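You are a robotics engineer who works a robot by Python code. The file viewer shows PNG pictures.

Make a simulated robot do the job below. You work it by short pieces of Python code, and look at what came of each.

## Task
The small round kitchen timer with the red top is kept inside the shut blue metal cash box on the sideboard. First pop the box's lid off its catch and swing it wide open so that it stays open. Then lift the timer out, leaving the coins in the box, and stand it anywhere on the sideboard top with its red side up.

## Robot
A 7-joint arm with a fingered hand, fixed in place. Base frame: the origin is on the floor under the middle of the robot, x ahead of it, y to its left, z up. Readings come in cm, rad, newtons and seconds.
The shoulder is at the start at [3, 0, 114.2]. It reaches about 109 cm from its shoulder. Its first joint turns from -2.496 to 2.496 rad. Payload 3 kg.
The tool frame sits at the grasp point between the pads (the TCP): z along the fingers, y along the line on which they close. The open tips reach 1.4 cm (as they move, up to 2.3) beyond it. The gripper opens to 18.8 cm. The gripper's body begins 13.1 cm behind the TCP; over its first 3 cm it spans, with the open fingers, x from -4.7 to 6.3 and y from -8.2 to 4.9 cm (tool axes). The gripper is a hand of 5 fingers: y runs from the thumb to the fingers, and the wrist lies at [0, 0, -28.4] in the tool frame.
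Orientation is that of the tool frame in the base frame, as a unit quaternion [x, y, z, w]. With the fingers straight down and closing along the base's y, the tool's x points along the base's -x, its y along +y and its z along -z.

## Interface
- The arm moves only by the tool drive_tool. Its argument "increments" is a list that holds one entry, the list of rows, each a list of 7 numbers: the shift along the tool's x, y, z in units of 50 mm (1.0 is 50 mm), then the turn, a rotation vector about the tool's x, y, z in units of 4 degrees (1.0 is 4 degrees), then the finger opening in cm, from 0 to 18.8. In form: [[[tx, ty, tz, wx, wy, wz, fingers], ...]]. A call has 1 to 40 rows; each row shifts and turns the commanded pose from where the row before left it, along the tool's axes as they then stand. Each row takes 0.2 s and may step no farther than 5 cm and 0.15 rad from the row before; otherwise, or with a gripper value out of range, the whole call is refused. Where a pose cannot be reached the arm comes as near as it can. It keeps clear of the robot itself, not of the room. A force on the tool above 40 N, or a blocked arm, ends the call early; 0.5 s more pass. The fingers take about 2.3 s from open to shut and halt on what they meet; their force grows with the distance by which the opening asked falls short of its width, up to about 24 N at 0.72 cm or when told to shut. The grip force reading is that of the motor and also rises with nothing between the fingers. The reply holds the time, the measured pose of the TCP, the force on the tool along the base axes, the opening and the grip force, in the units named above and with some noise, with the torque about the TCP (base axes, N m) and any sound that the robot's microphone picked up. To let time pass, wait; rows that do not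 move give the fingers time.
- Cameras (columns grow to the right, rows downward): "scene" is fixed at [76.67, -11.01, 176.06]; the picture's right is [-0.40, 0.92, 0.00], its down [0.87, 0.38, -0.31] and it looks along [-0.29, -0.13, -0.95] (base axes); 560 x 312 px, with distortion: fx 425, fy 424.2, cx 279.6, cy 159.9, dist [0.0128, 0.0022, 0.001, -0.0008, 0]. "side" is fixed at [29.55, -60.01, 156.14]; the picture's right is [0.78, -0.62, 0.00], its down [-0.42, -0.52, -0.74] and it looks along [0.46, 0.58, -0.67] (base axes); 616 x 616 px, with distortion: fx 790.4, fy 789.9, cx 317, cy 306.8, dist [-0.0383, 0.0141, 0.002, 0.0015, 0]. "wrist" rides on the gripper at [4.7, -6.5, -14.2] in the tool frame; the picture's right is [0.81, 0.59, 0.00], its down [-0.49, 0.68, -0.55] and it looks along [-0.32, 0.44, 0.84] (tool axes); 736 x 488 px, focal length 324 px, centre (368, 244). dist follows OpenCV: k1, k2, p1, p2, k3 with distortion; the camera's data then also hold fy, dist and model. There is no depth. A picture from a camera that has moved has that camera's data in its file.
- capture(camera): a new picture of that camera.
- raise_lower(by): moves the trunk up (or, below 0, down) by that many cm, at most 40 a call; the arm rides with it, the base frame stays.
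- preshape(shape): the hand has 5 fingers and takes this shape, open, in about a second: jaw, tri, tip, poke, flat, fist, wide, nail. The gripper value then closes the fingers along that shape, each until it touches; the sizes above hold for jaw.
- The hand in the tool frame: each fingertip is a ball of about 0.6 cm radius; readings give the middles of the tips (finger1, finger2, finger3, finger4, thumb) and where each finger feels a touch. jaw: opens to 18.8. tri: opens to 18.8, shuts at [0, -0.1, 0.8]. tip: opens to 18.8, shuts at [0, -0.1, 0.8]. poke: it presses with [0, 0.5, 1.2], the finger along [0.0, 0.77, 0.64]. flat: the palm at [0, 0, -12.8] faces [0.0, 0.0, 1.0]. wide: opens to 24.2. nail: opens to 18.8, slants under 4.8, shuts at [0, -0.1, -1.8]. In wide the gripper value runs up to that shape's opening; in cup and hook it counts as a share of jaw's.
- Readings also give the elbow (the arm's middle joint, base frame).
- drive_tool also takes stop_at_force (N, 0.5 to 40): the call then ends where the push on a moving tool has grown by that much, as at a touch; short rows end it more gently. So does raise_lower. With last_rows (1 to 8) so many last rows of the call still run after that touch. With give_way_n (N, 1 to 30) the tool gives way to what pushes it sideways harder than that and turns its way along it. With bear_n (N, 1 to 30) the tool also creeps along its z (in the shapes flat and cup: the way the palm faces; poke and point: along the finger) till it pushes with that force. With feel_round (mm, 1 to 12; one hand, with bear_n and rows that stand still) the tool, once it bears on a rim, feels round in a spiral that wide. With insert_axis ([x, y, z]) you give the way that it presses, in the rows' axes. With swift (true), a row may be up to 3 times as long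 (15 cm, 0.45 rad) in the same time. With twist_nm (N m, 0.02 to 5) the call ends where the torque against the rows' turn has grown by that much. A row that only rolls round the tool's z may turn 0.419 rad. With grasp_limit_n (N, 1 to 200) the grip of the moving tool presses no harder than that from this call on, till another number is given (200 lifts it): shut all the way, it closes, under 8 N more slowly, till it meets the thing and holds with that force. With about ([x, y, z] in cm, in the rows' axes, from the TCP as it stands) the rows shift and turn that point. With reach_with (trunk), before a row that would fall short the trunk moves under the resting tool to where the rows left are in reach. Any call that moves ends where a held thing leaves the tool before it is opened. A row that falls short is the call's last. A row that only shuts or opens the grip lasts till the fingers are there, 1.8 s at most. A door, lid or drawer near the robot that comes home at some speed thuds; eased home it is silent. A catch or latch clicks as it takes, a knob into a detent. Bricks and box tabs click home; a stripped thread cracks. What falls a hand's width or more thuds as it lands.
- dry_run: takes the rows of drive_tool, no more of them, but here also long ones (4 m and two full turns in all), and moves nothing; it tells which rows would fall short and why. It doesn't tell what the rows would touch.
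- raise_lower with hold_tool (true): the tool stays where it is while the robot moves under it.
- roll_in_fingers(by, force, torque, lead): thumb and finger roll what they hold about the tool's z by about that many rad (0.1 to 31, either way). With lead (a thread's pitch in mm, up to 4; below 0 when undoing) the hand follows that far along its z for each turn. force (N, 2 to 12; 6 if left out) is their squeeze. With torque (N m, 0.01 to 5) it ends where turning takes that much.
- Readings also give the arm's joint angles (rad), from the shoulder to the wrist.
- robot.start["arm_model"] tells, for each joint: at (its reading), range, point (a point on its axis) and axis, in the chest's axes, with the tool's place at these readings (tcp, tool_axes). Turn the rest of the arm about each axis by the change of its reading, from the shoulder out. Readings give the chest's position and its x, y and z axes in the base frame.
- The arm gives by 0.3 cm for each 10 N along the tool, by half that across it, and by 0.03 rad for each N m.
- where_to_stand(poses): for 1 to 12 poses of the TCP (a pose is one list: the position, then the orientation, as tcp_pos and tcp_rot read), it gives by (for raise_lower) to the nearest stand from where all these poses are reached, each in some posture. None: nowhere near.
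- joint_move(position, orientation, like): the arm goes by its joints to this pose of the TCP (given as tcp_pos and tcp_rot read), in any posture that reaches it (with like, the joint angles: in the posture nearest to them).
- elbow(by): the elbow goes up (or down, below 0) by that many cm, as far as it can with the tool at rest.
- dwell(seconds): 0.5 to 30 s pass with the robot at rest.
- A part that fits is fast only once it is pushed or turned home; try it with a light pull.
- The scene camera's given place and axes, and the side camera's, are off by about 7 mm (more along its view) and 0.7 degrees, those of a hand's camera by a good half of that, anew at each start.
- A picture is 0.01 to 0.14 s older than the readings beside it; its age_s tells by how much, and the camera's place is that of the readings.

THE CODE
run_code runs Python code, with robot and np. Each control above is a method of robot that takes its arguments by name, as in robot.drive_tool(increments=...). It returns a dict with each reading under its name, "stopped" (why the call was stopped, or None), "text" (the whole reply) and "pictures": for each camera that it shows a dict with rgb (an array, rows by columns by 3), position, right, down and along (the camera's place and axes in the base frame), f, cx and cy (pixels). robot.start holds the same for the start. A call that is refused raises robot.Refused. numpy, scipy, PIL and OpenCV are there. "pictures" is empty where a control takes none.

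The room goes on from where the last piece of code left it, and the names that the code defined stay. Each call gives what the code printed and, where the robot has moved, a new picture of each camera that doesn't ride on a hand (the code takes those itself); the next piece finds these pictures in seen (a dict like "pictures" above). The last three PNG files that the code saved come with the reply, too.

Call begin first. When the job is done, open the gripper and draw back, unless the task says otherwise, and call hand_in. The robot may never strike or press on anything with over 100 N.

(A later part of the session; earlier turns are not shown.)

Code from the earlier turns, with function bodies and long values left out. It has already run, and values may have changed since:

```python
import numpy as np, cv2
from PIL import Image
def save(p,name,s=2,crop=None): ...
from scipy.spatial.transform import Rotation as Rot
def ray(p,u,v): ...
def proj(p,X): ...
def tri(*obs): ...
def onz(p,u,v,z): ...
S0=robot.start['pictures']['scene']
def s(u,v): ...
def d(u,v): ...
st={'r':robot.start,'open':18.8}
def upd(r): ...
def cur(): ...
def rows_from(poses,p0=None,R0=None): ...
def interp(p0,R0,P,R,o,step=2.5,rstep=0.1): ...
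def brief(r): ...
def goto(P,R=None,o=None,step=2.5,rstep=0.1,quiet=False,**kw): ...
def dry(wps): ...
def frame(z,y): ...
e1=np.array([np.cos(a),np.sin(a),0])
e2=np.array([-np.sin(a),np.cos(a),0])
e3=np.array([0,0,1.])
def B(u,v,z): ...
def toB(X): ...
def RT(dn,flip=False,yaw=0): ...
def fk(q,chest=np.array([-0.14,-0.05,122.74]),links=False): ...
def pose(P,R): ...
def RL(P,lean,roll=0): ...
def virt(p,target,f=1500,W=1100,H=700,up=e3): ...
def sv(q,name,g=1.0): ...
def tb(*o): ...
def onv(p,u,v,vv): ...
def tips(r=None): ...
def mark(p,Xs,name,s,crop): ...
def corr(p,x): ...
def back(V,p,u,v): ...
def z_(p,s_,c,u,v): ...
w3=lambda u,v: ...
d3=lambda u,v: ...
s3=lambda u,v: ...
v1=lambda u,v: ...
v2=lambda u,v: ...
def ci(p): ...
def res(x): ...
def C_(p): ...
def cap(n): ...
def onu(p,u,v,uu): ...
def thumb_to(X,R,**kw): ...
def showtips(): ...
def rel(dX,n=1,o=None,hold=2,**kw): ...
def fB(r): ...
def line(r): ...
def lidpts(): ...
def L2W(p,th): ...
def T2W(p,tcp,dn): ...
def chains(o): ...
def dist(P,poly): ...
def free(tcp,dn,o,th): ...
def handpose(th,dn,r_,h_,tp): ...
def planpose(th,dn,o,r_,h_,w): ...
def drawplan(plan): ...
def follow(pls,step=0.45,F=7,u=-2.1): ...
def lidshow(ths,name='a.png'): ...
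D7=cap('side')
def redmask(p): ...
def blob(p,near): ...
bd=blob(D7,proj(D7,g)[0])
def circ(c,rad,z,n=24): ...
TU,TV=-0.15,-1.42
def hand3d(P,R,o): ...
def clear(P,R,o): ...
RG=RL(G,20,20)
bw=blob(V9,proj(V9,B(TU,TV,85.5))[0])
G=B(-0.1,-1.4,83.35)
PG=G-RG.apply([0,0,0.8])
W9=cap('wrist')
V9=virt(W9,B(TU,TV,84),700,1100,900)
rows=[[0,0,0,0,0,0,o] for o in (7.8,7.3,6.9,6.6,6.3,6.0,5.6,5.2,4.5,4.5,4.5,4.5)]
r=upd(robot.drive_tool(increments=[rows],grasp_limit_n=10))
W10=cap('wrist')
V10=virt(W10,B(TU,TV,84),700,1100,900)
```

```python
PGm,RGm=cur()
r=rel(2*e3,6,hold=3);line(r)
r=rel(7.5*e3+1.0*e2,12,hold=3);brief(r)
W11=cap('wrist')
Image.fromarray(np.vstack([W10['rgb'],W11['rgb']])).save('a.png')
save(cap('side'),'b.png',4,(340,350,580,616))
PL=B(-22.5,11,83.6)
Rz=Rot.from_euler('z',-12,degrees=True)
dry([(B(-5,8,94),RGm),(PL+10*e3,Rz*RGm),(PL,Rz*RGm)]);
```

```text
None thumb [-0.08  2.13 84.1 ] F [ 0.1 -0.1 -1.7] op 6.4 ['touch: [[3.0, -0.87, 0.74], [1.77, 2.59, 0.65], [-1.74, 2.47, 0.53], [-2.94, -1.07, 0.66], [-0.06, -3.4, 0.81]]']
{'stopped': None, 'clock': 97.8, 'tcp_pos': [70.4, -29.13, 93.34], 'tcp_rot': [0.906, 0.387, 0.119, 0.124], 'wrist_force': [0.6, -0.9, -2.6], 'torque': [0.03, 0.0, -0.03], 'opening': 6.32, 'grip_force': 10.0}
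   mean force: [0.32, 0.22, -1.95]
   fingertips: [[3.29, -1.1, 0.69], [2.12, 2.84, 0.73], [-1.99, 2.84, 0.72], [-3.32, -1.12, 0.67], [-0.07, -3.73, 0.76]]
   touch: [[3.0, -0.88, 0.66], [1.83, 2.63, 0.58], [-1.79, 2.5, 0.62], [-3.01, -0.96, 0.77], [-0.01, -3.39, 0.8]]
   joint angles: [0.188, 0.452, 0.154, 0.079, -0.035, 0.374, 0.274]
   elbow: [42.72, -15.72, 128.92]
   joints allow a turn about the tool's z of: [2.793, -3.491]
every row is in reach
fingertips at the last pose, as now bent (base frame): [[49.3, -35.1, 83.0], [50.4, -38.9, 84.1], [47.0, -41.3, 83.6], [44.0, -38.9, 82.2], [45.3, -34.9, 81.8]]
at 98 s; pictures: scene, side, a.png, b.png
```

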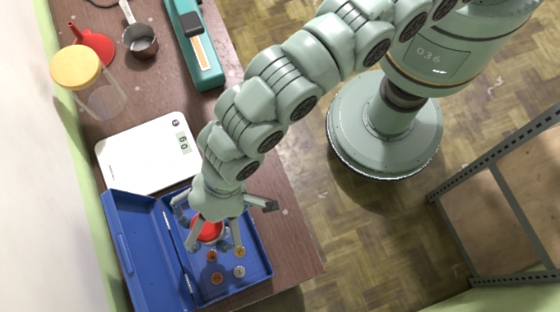

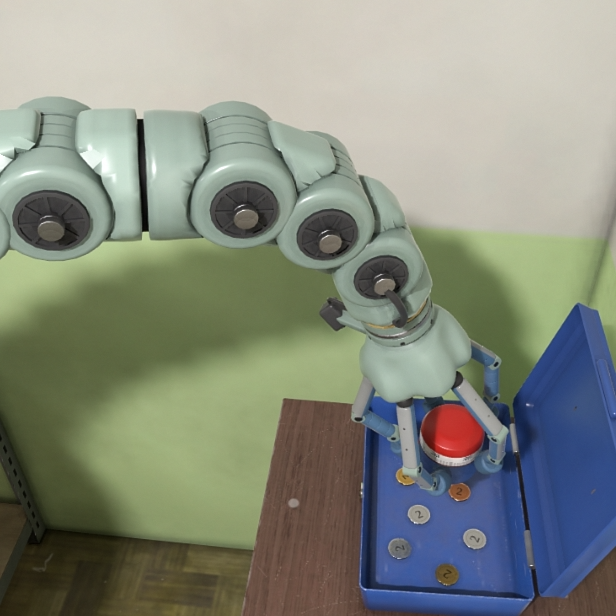

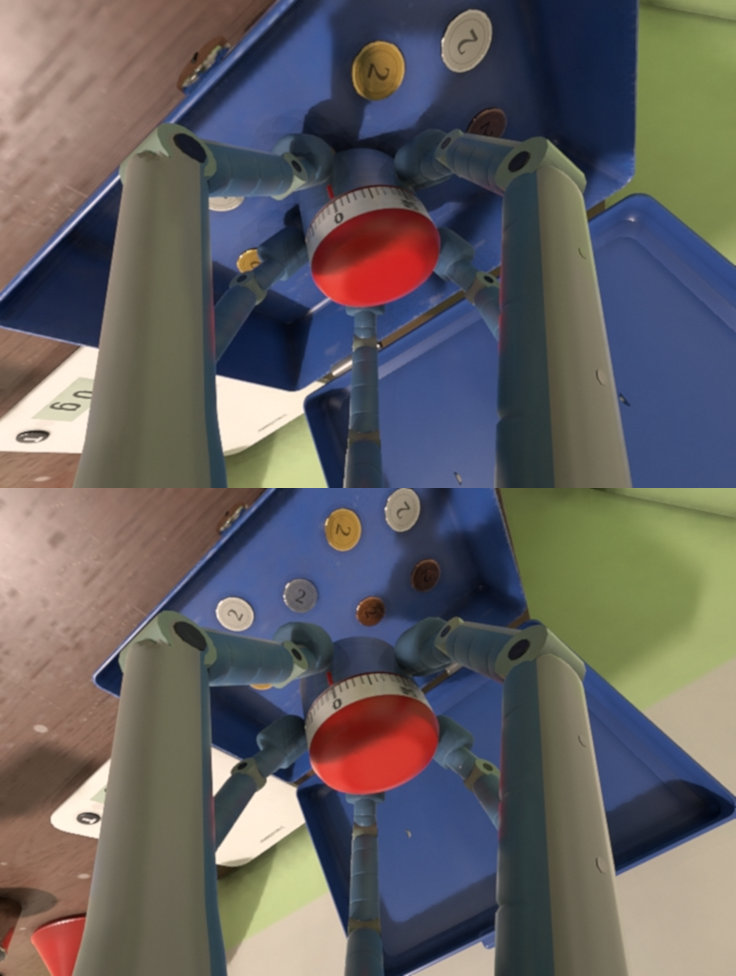

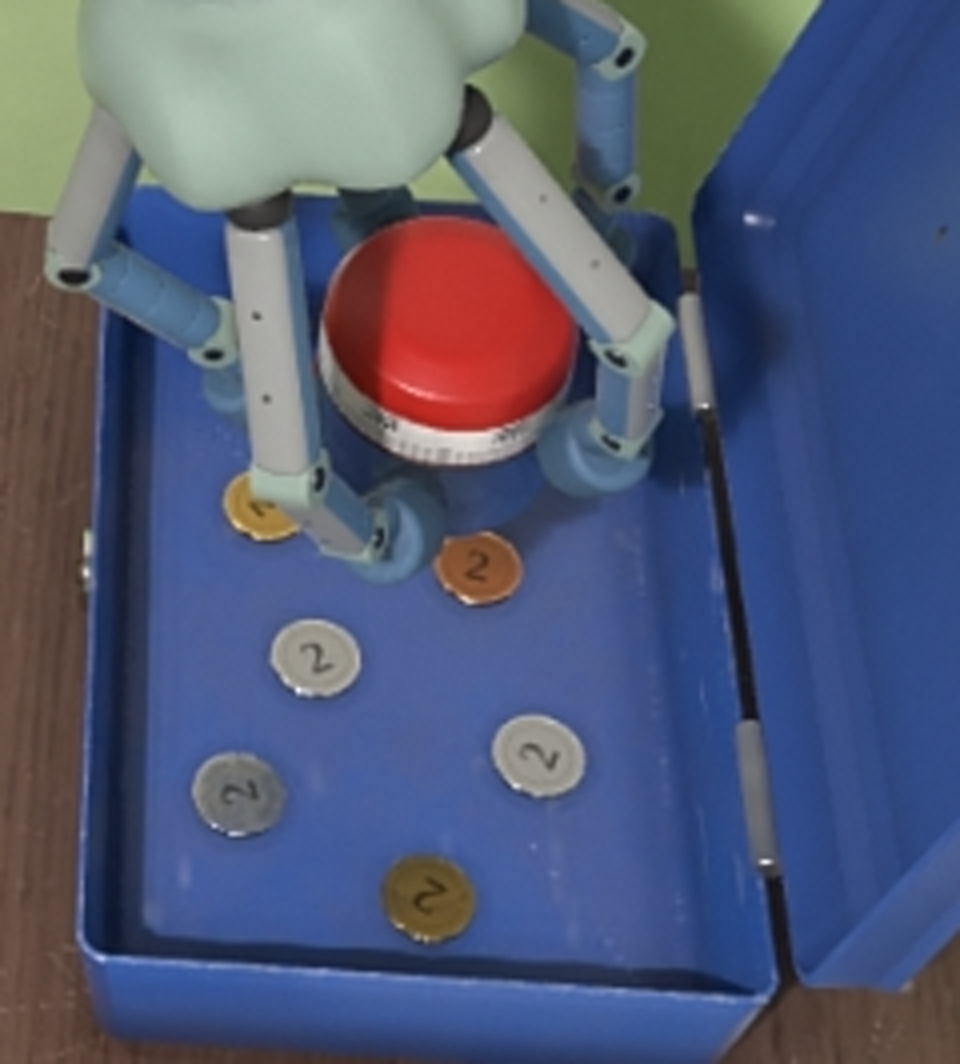

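```python
RP=Rz*RGm
off=Rz.apply(PGm-B(-0.1,-1.42,83.94))
PL=B(-22,11,83.94)+off
r=goto(B(-8,6,94),RGm,step=1.2,quiet=True)
r=goto(PL+10*e3,RP,step=1.2,quiet=True)
r=goto(PL+2*e3,RP,step=0.8,stop_at_force=4);showtips()
W12=cap('wrist');sv(virt(W12,B(-22,11,83),500,1100,900),'a.png',0.8)
save(cap('scene'),'b.png',5,(100,50,340,250))
```

```text
{'stopped': None, 'clock': 107.0, 'tcp_pos': [47.08, -37.07, 85.9], 'tcp_rot': [0.943, 0.288, 0.104, 0.135], 'wrist_force': [-0.1, 0.2, -1.9], 'torque': [0.03, -0.01, -0.02], 'opening': 6.28, 'grip_force': 10.0}
   fingertips: [[3.29, -1.07, 0.61], [2.12, 2.84, 0.73], [-1.99, 2.73, 0.76], [-3.34, -1.17, 0.57], [0.08, -3.7, 0.69]]
   touch: [[2.98, -0.97, 0.69], [1.85, 2.6, 0.54], [-1.86, 2.54, 0.62], [-2.94, -1.02, 0.72], [0.02, -3.32, 0.86]]
   joint angles: [0.613, 0.304, 0.131, 0.414, -0.354, 0.079, 0.463]
   elbow: [29.1, -25.16, 133.24]
   joints allow a turn about the tool's z of: [3.316, -3.665]
tips [[-18.47, 11.49, 85.38], [-20.49, 8.08, 86.36], [-24.46, 9.0, 85.81], [-24.89, 12.93, 84.6], [-20.99, 14.53, 84.1]]
at 107 s; pictures: scene, side, a.png, b.png
```

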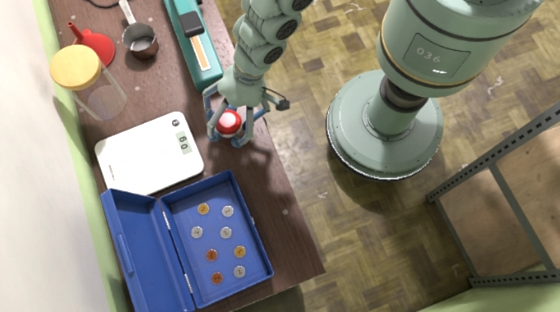

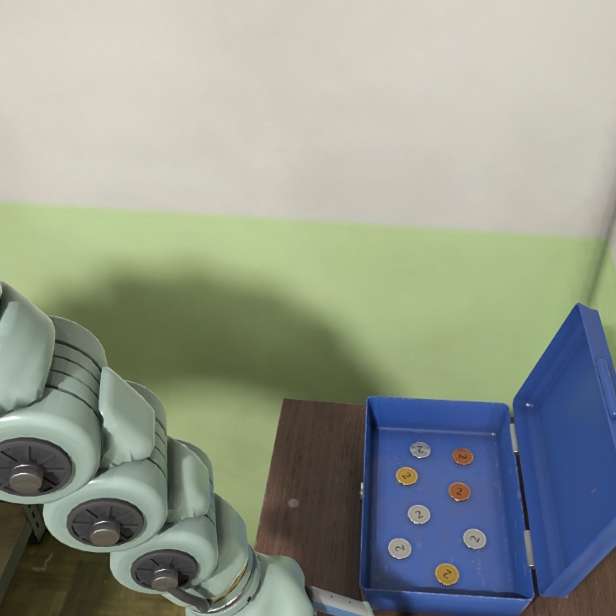

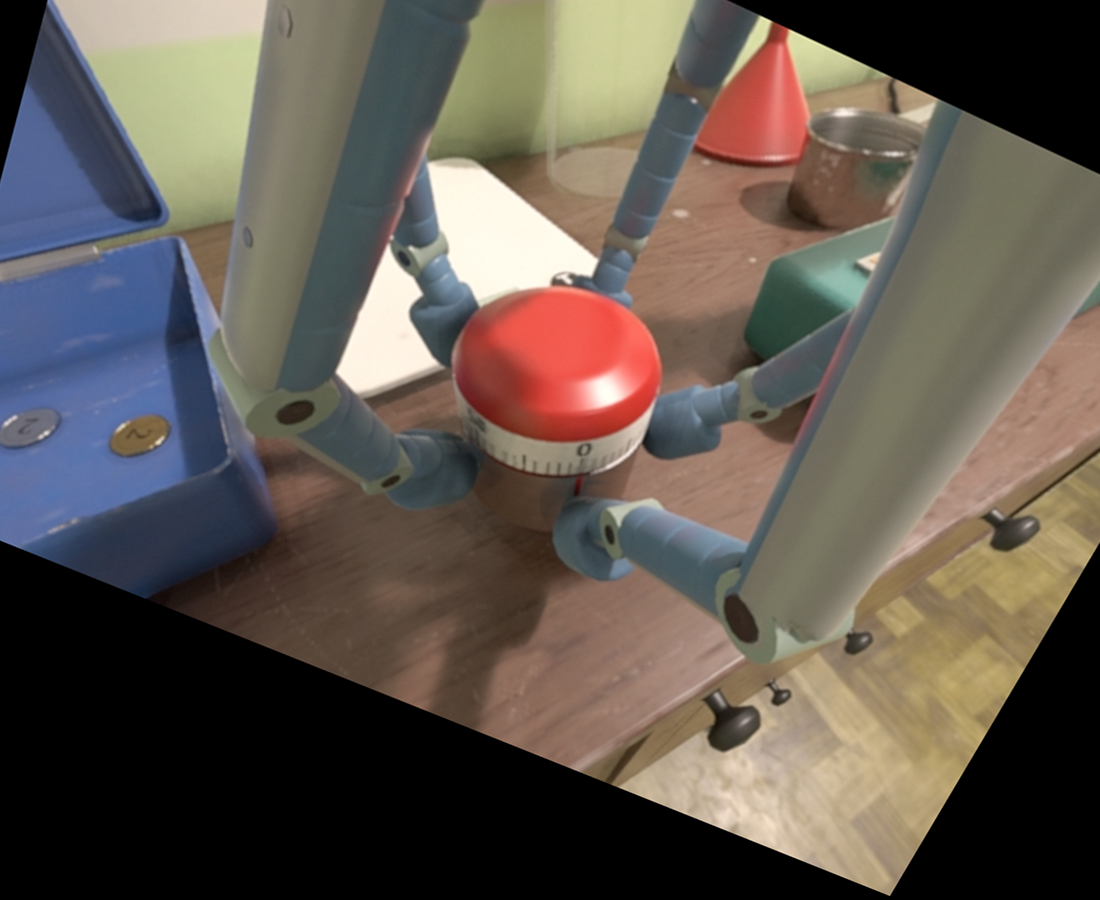

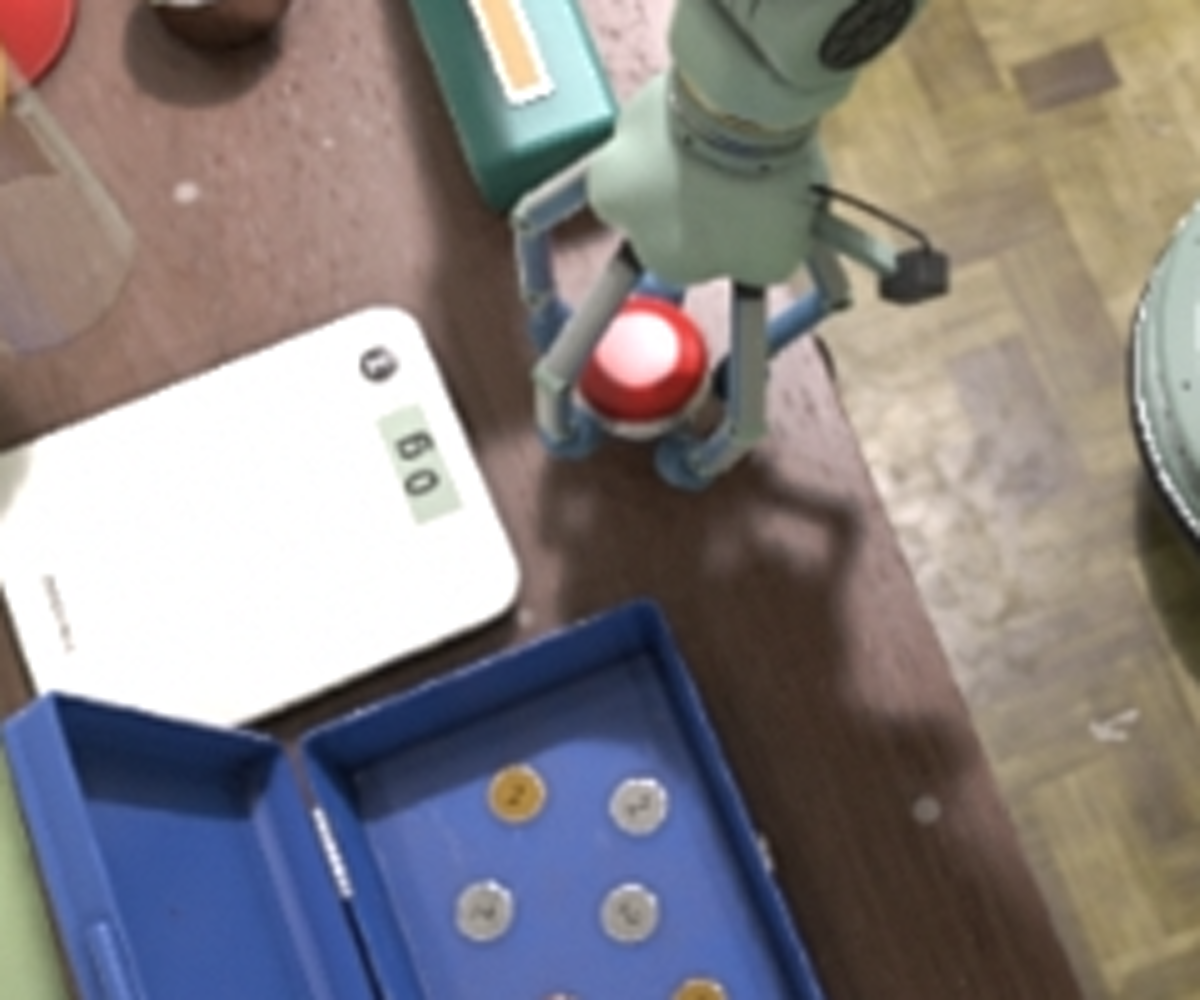

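```python
r=rel(-1.6*e3,5,hold=2,stop_at_force=3);line(r)
r=rel(-1.6*e3,20,hold=0,stop_at_force=2.2);line(r)
r=upd(robot.dwell(seconds=0.8));brief(r)
W13=cap('wrist');sv(virt(W13,B(-22,11,83),600,1100,900),'a.png',0.8)
```

```text
None thumb [-20.91  14.48  82.69] F [-0.2  0.3 -2. ] op 6.27 ['touch: [[3.05, -0.9, 0.75], [1.82, 2.57, 0.62], [-1.77, 2.45, 0.59], [-3.04, -0.97, 0.69], [0.01, -3.35, 0.85]]']
stopped in row 13: the force on the tool changed by as much as was asked; the commanded pose now lies on the row's line, as far along as the tool got thumb [-20.98  14.49  81.77] F [-0.2  0.5  0.5] op 6.25 ['touch: [[2.95, -0.88, 0.71], [1.8, 2.57, 0.66], [-1.77, 2.58, 0.62], [-2.98, -0.99, 0.67], [0.01, -3.34, 0.75]]']
{'stopped': None, 'clock': 112.9, 'tcp_pos': [47.11, -37.11, 83.58], 'tcp_rot': [0.942, 0.287, 0.104, 0.136], 'wrist_force': [0.2, 0.6, 0.9], 'torque': [0.01, 0.04, 0.03], 'opening': 6.25, 'grip_force': 10.0}
   mean force: [-0.01, 0.07, 0.31]
   fingertips: [[3.29, -1.07, 0.61], [2.12, 2.84, 0.73], [-1.99, 2.73, 0.76], [-3.34, -1.17, 0.57], [0.08, -3.7, 0.69]]
   touch: [[2.99, -0.87, 0.73], [1.79, 2.6, 0.6], [-1.79, 2.49, 0.66], [-3.02, -1.03, 0.73], [-0.01, -3.27, 0.8]]
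   joint angles: [0.613, 0.325, 0.126, 0.41, -0.351, 0.063, 0.466]
   elbow: [30.11, -25.34, 131.32]
at 113 s; pictures: scene, side, a.png
```

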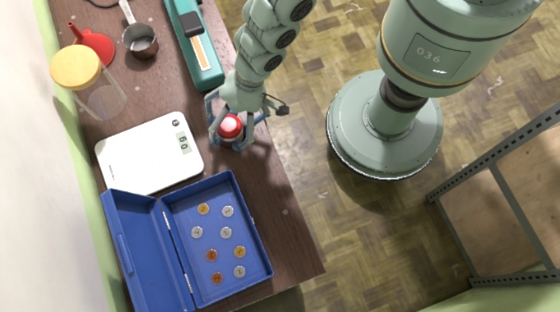

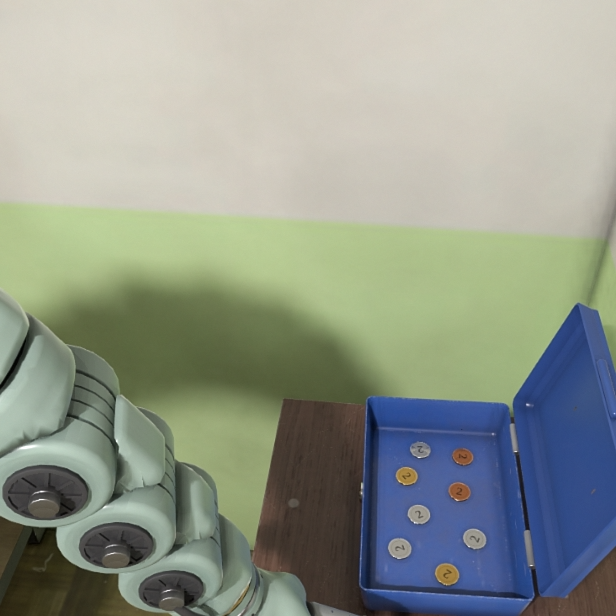

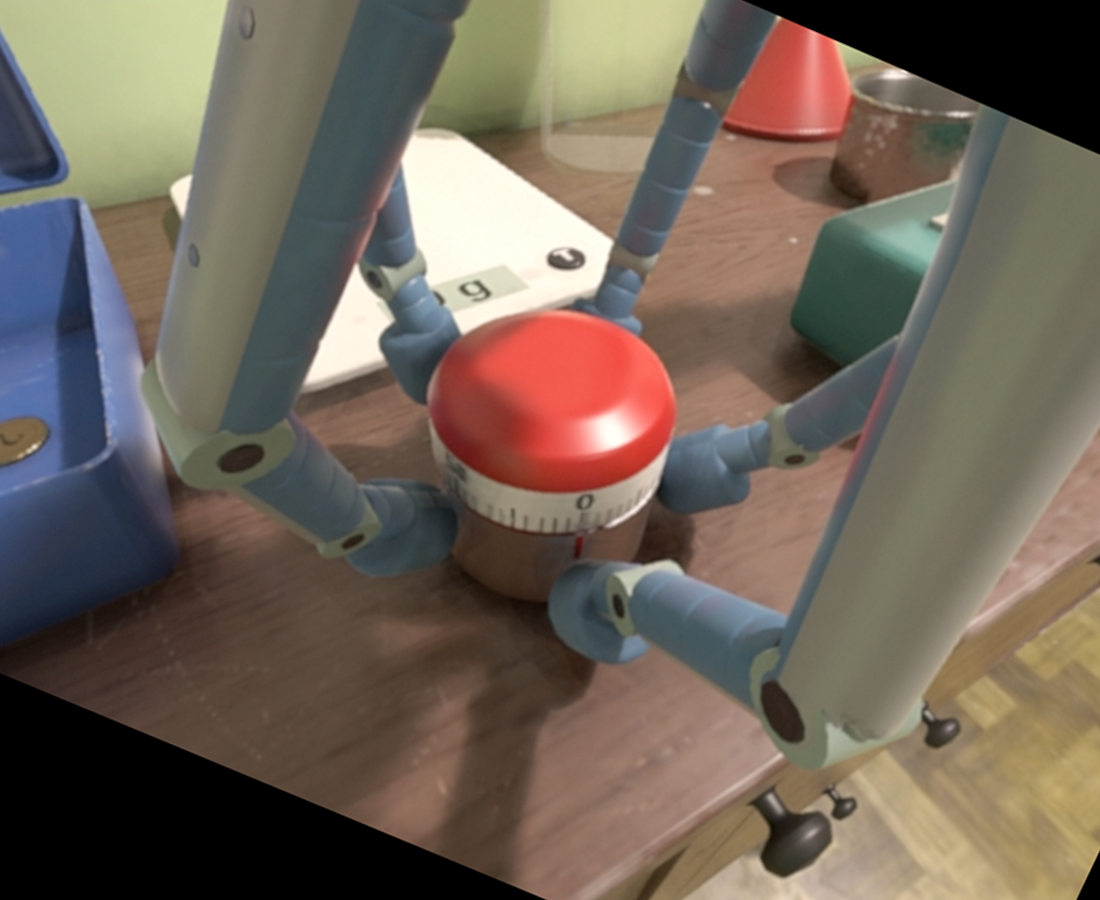

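```python
rows=[[0,0,0,0,0,0,o] for o in (6.6,7.0,7.5,8.0,8.6,8.6,8.6)]
r=upd(robot.drive_tool(increments=[rows]));st['open']=8.6;line(r)
r=rel(8*e3,14,stop_at_force=3);line(r)
if not r['stopped']:
    r=goto(B(-16,20,106),quiet=True)
    W14=cap('wrist');sv(virt(W14,B(-14,5,83),600,1200,900),'a.png',0.8)
    r=goto(B(-8,30,114),o=14,quiet=True)
    r=upd(robot.dwell(seconds=3));brief(r)
Sf=cap('scene');Df=cap('side')
Image.fromarray(np.hstack([cv2.resize(q['rgb'][:, :340],None,fx=2.6,fy=2.6,interpolation=cv2.INTER_CUBIC) for q in (S0,Sf)])).save('b.png')
```

```text
None thumb [-20.74  15.61  81.42] F [ 0.  -0.   0.1] op 8.62 []
None thumb [-20.7   15.65  89.31] F [ 0.1  0.3 -0.2] op 8.62 []
{'stopped': None, 'clock': 126.3, 'tcp_pos': [43.23, -14.16, 114.09], 'tcp_rot': [0.942, 0.288, 0.105, 0.134], 'wrist_force': [1.0, -0.3, 0.6], 'torque': [0.01, -0.02, 0.0], 'opening': 13.48, 'grip_force': 0.1}
   mean force: [-0.17, 0.0, 0.08]
   fingertips: [[7.24, -2.46, 0.69], [4.49, 6.24, 0.9], [-4.51, 6.12, 0.69], [-7.18, -2.46, 0.67], [0.04, -7.6, 0.71]]
   joint angles: [0.262, 0.007, -0.037, 0.489, -0.066, 0.283, 0.764]
   elbow: [17.51, -2.54, 154.09]
at 126 s; pictures: scene, side, a.png, b.png
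```

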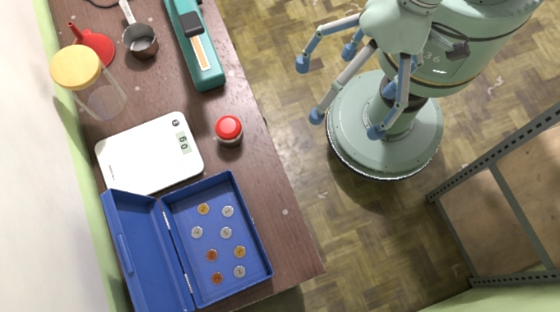

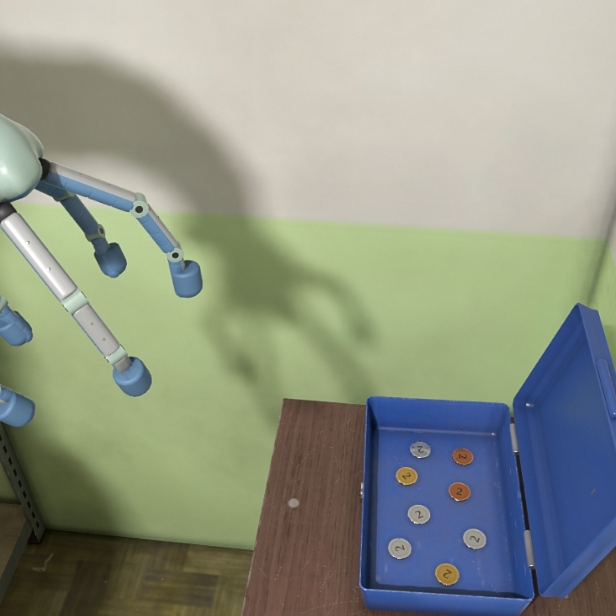

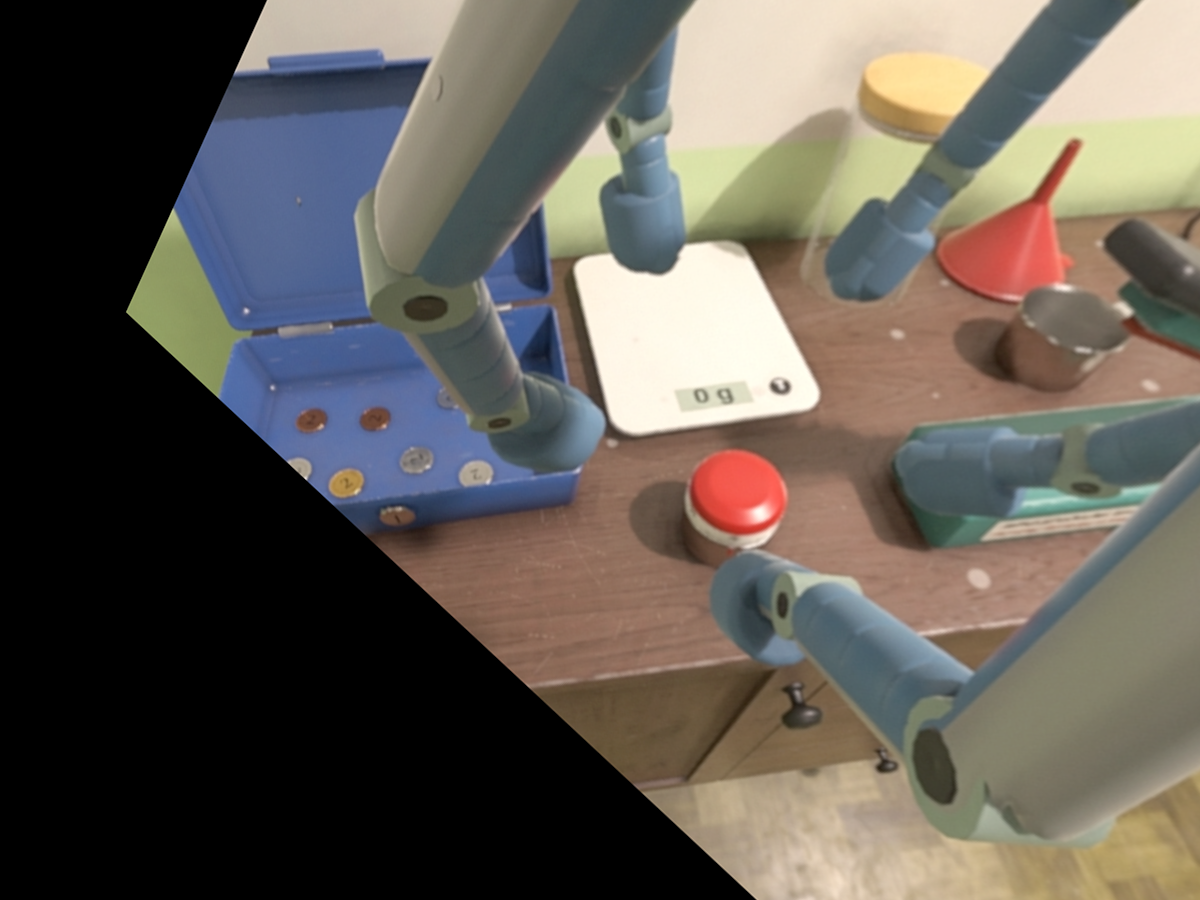

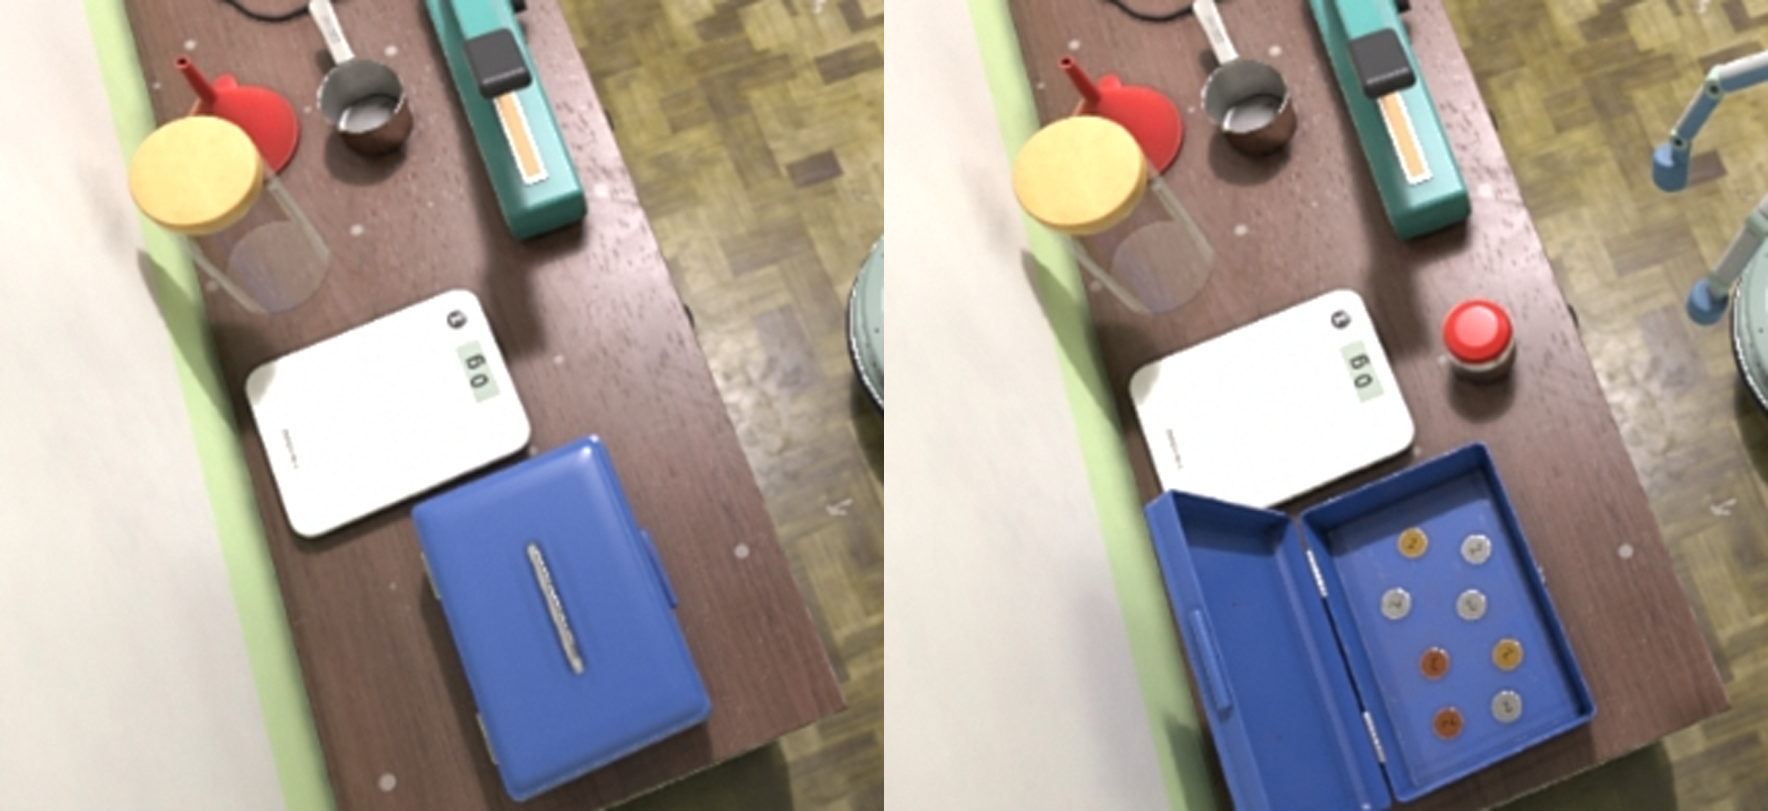

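Request:
hand_in()

```text
Handed in.
```

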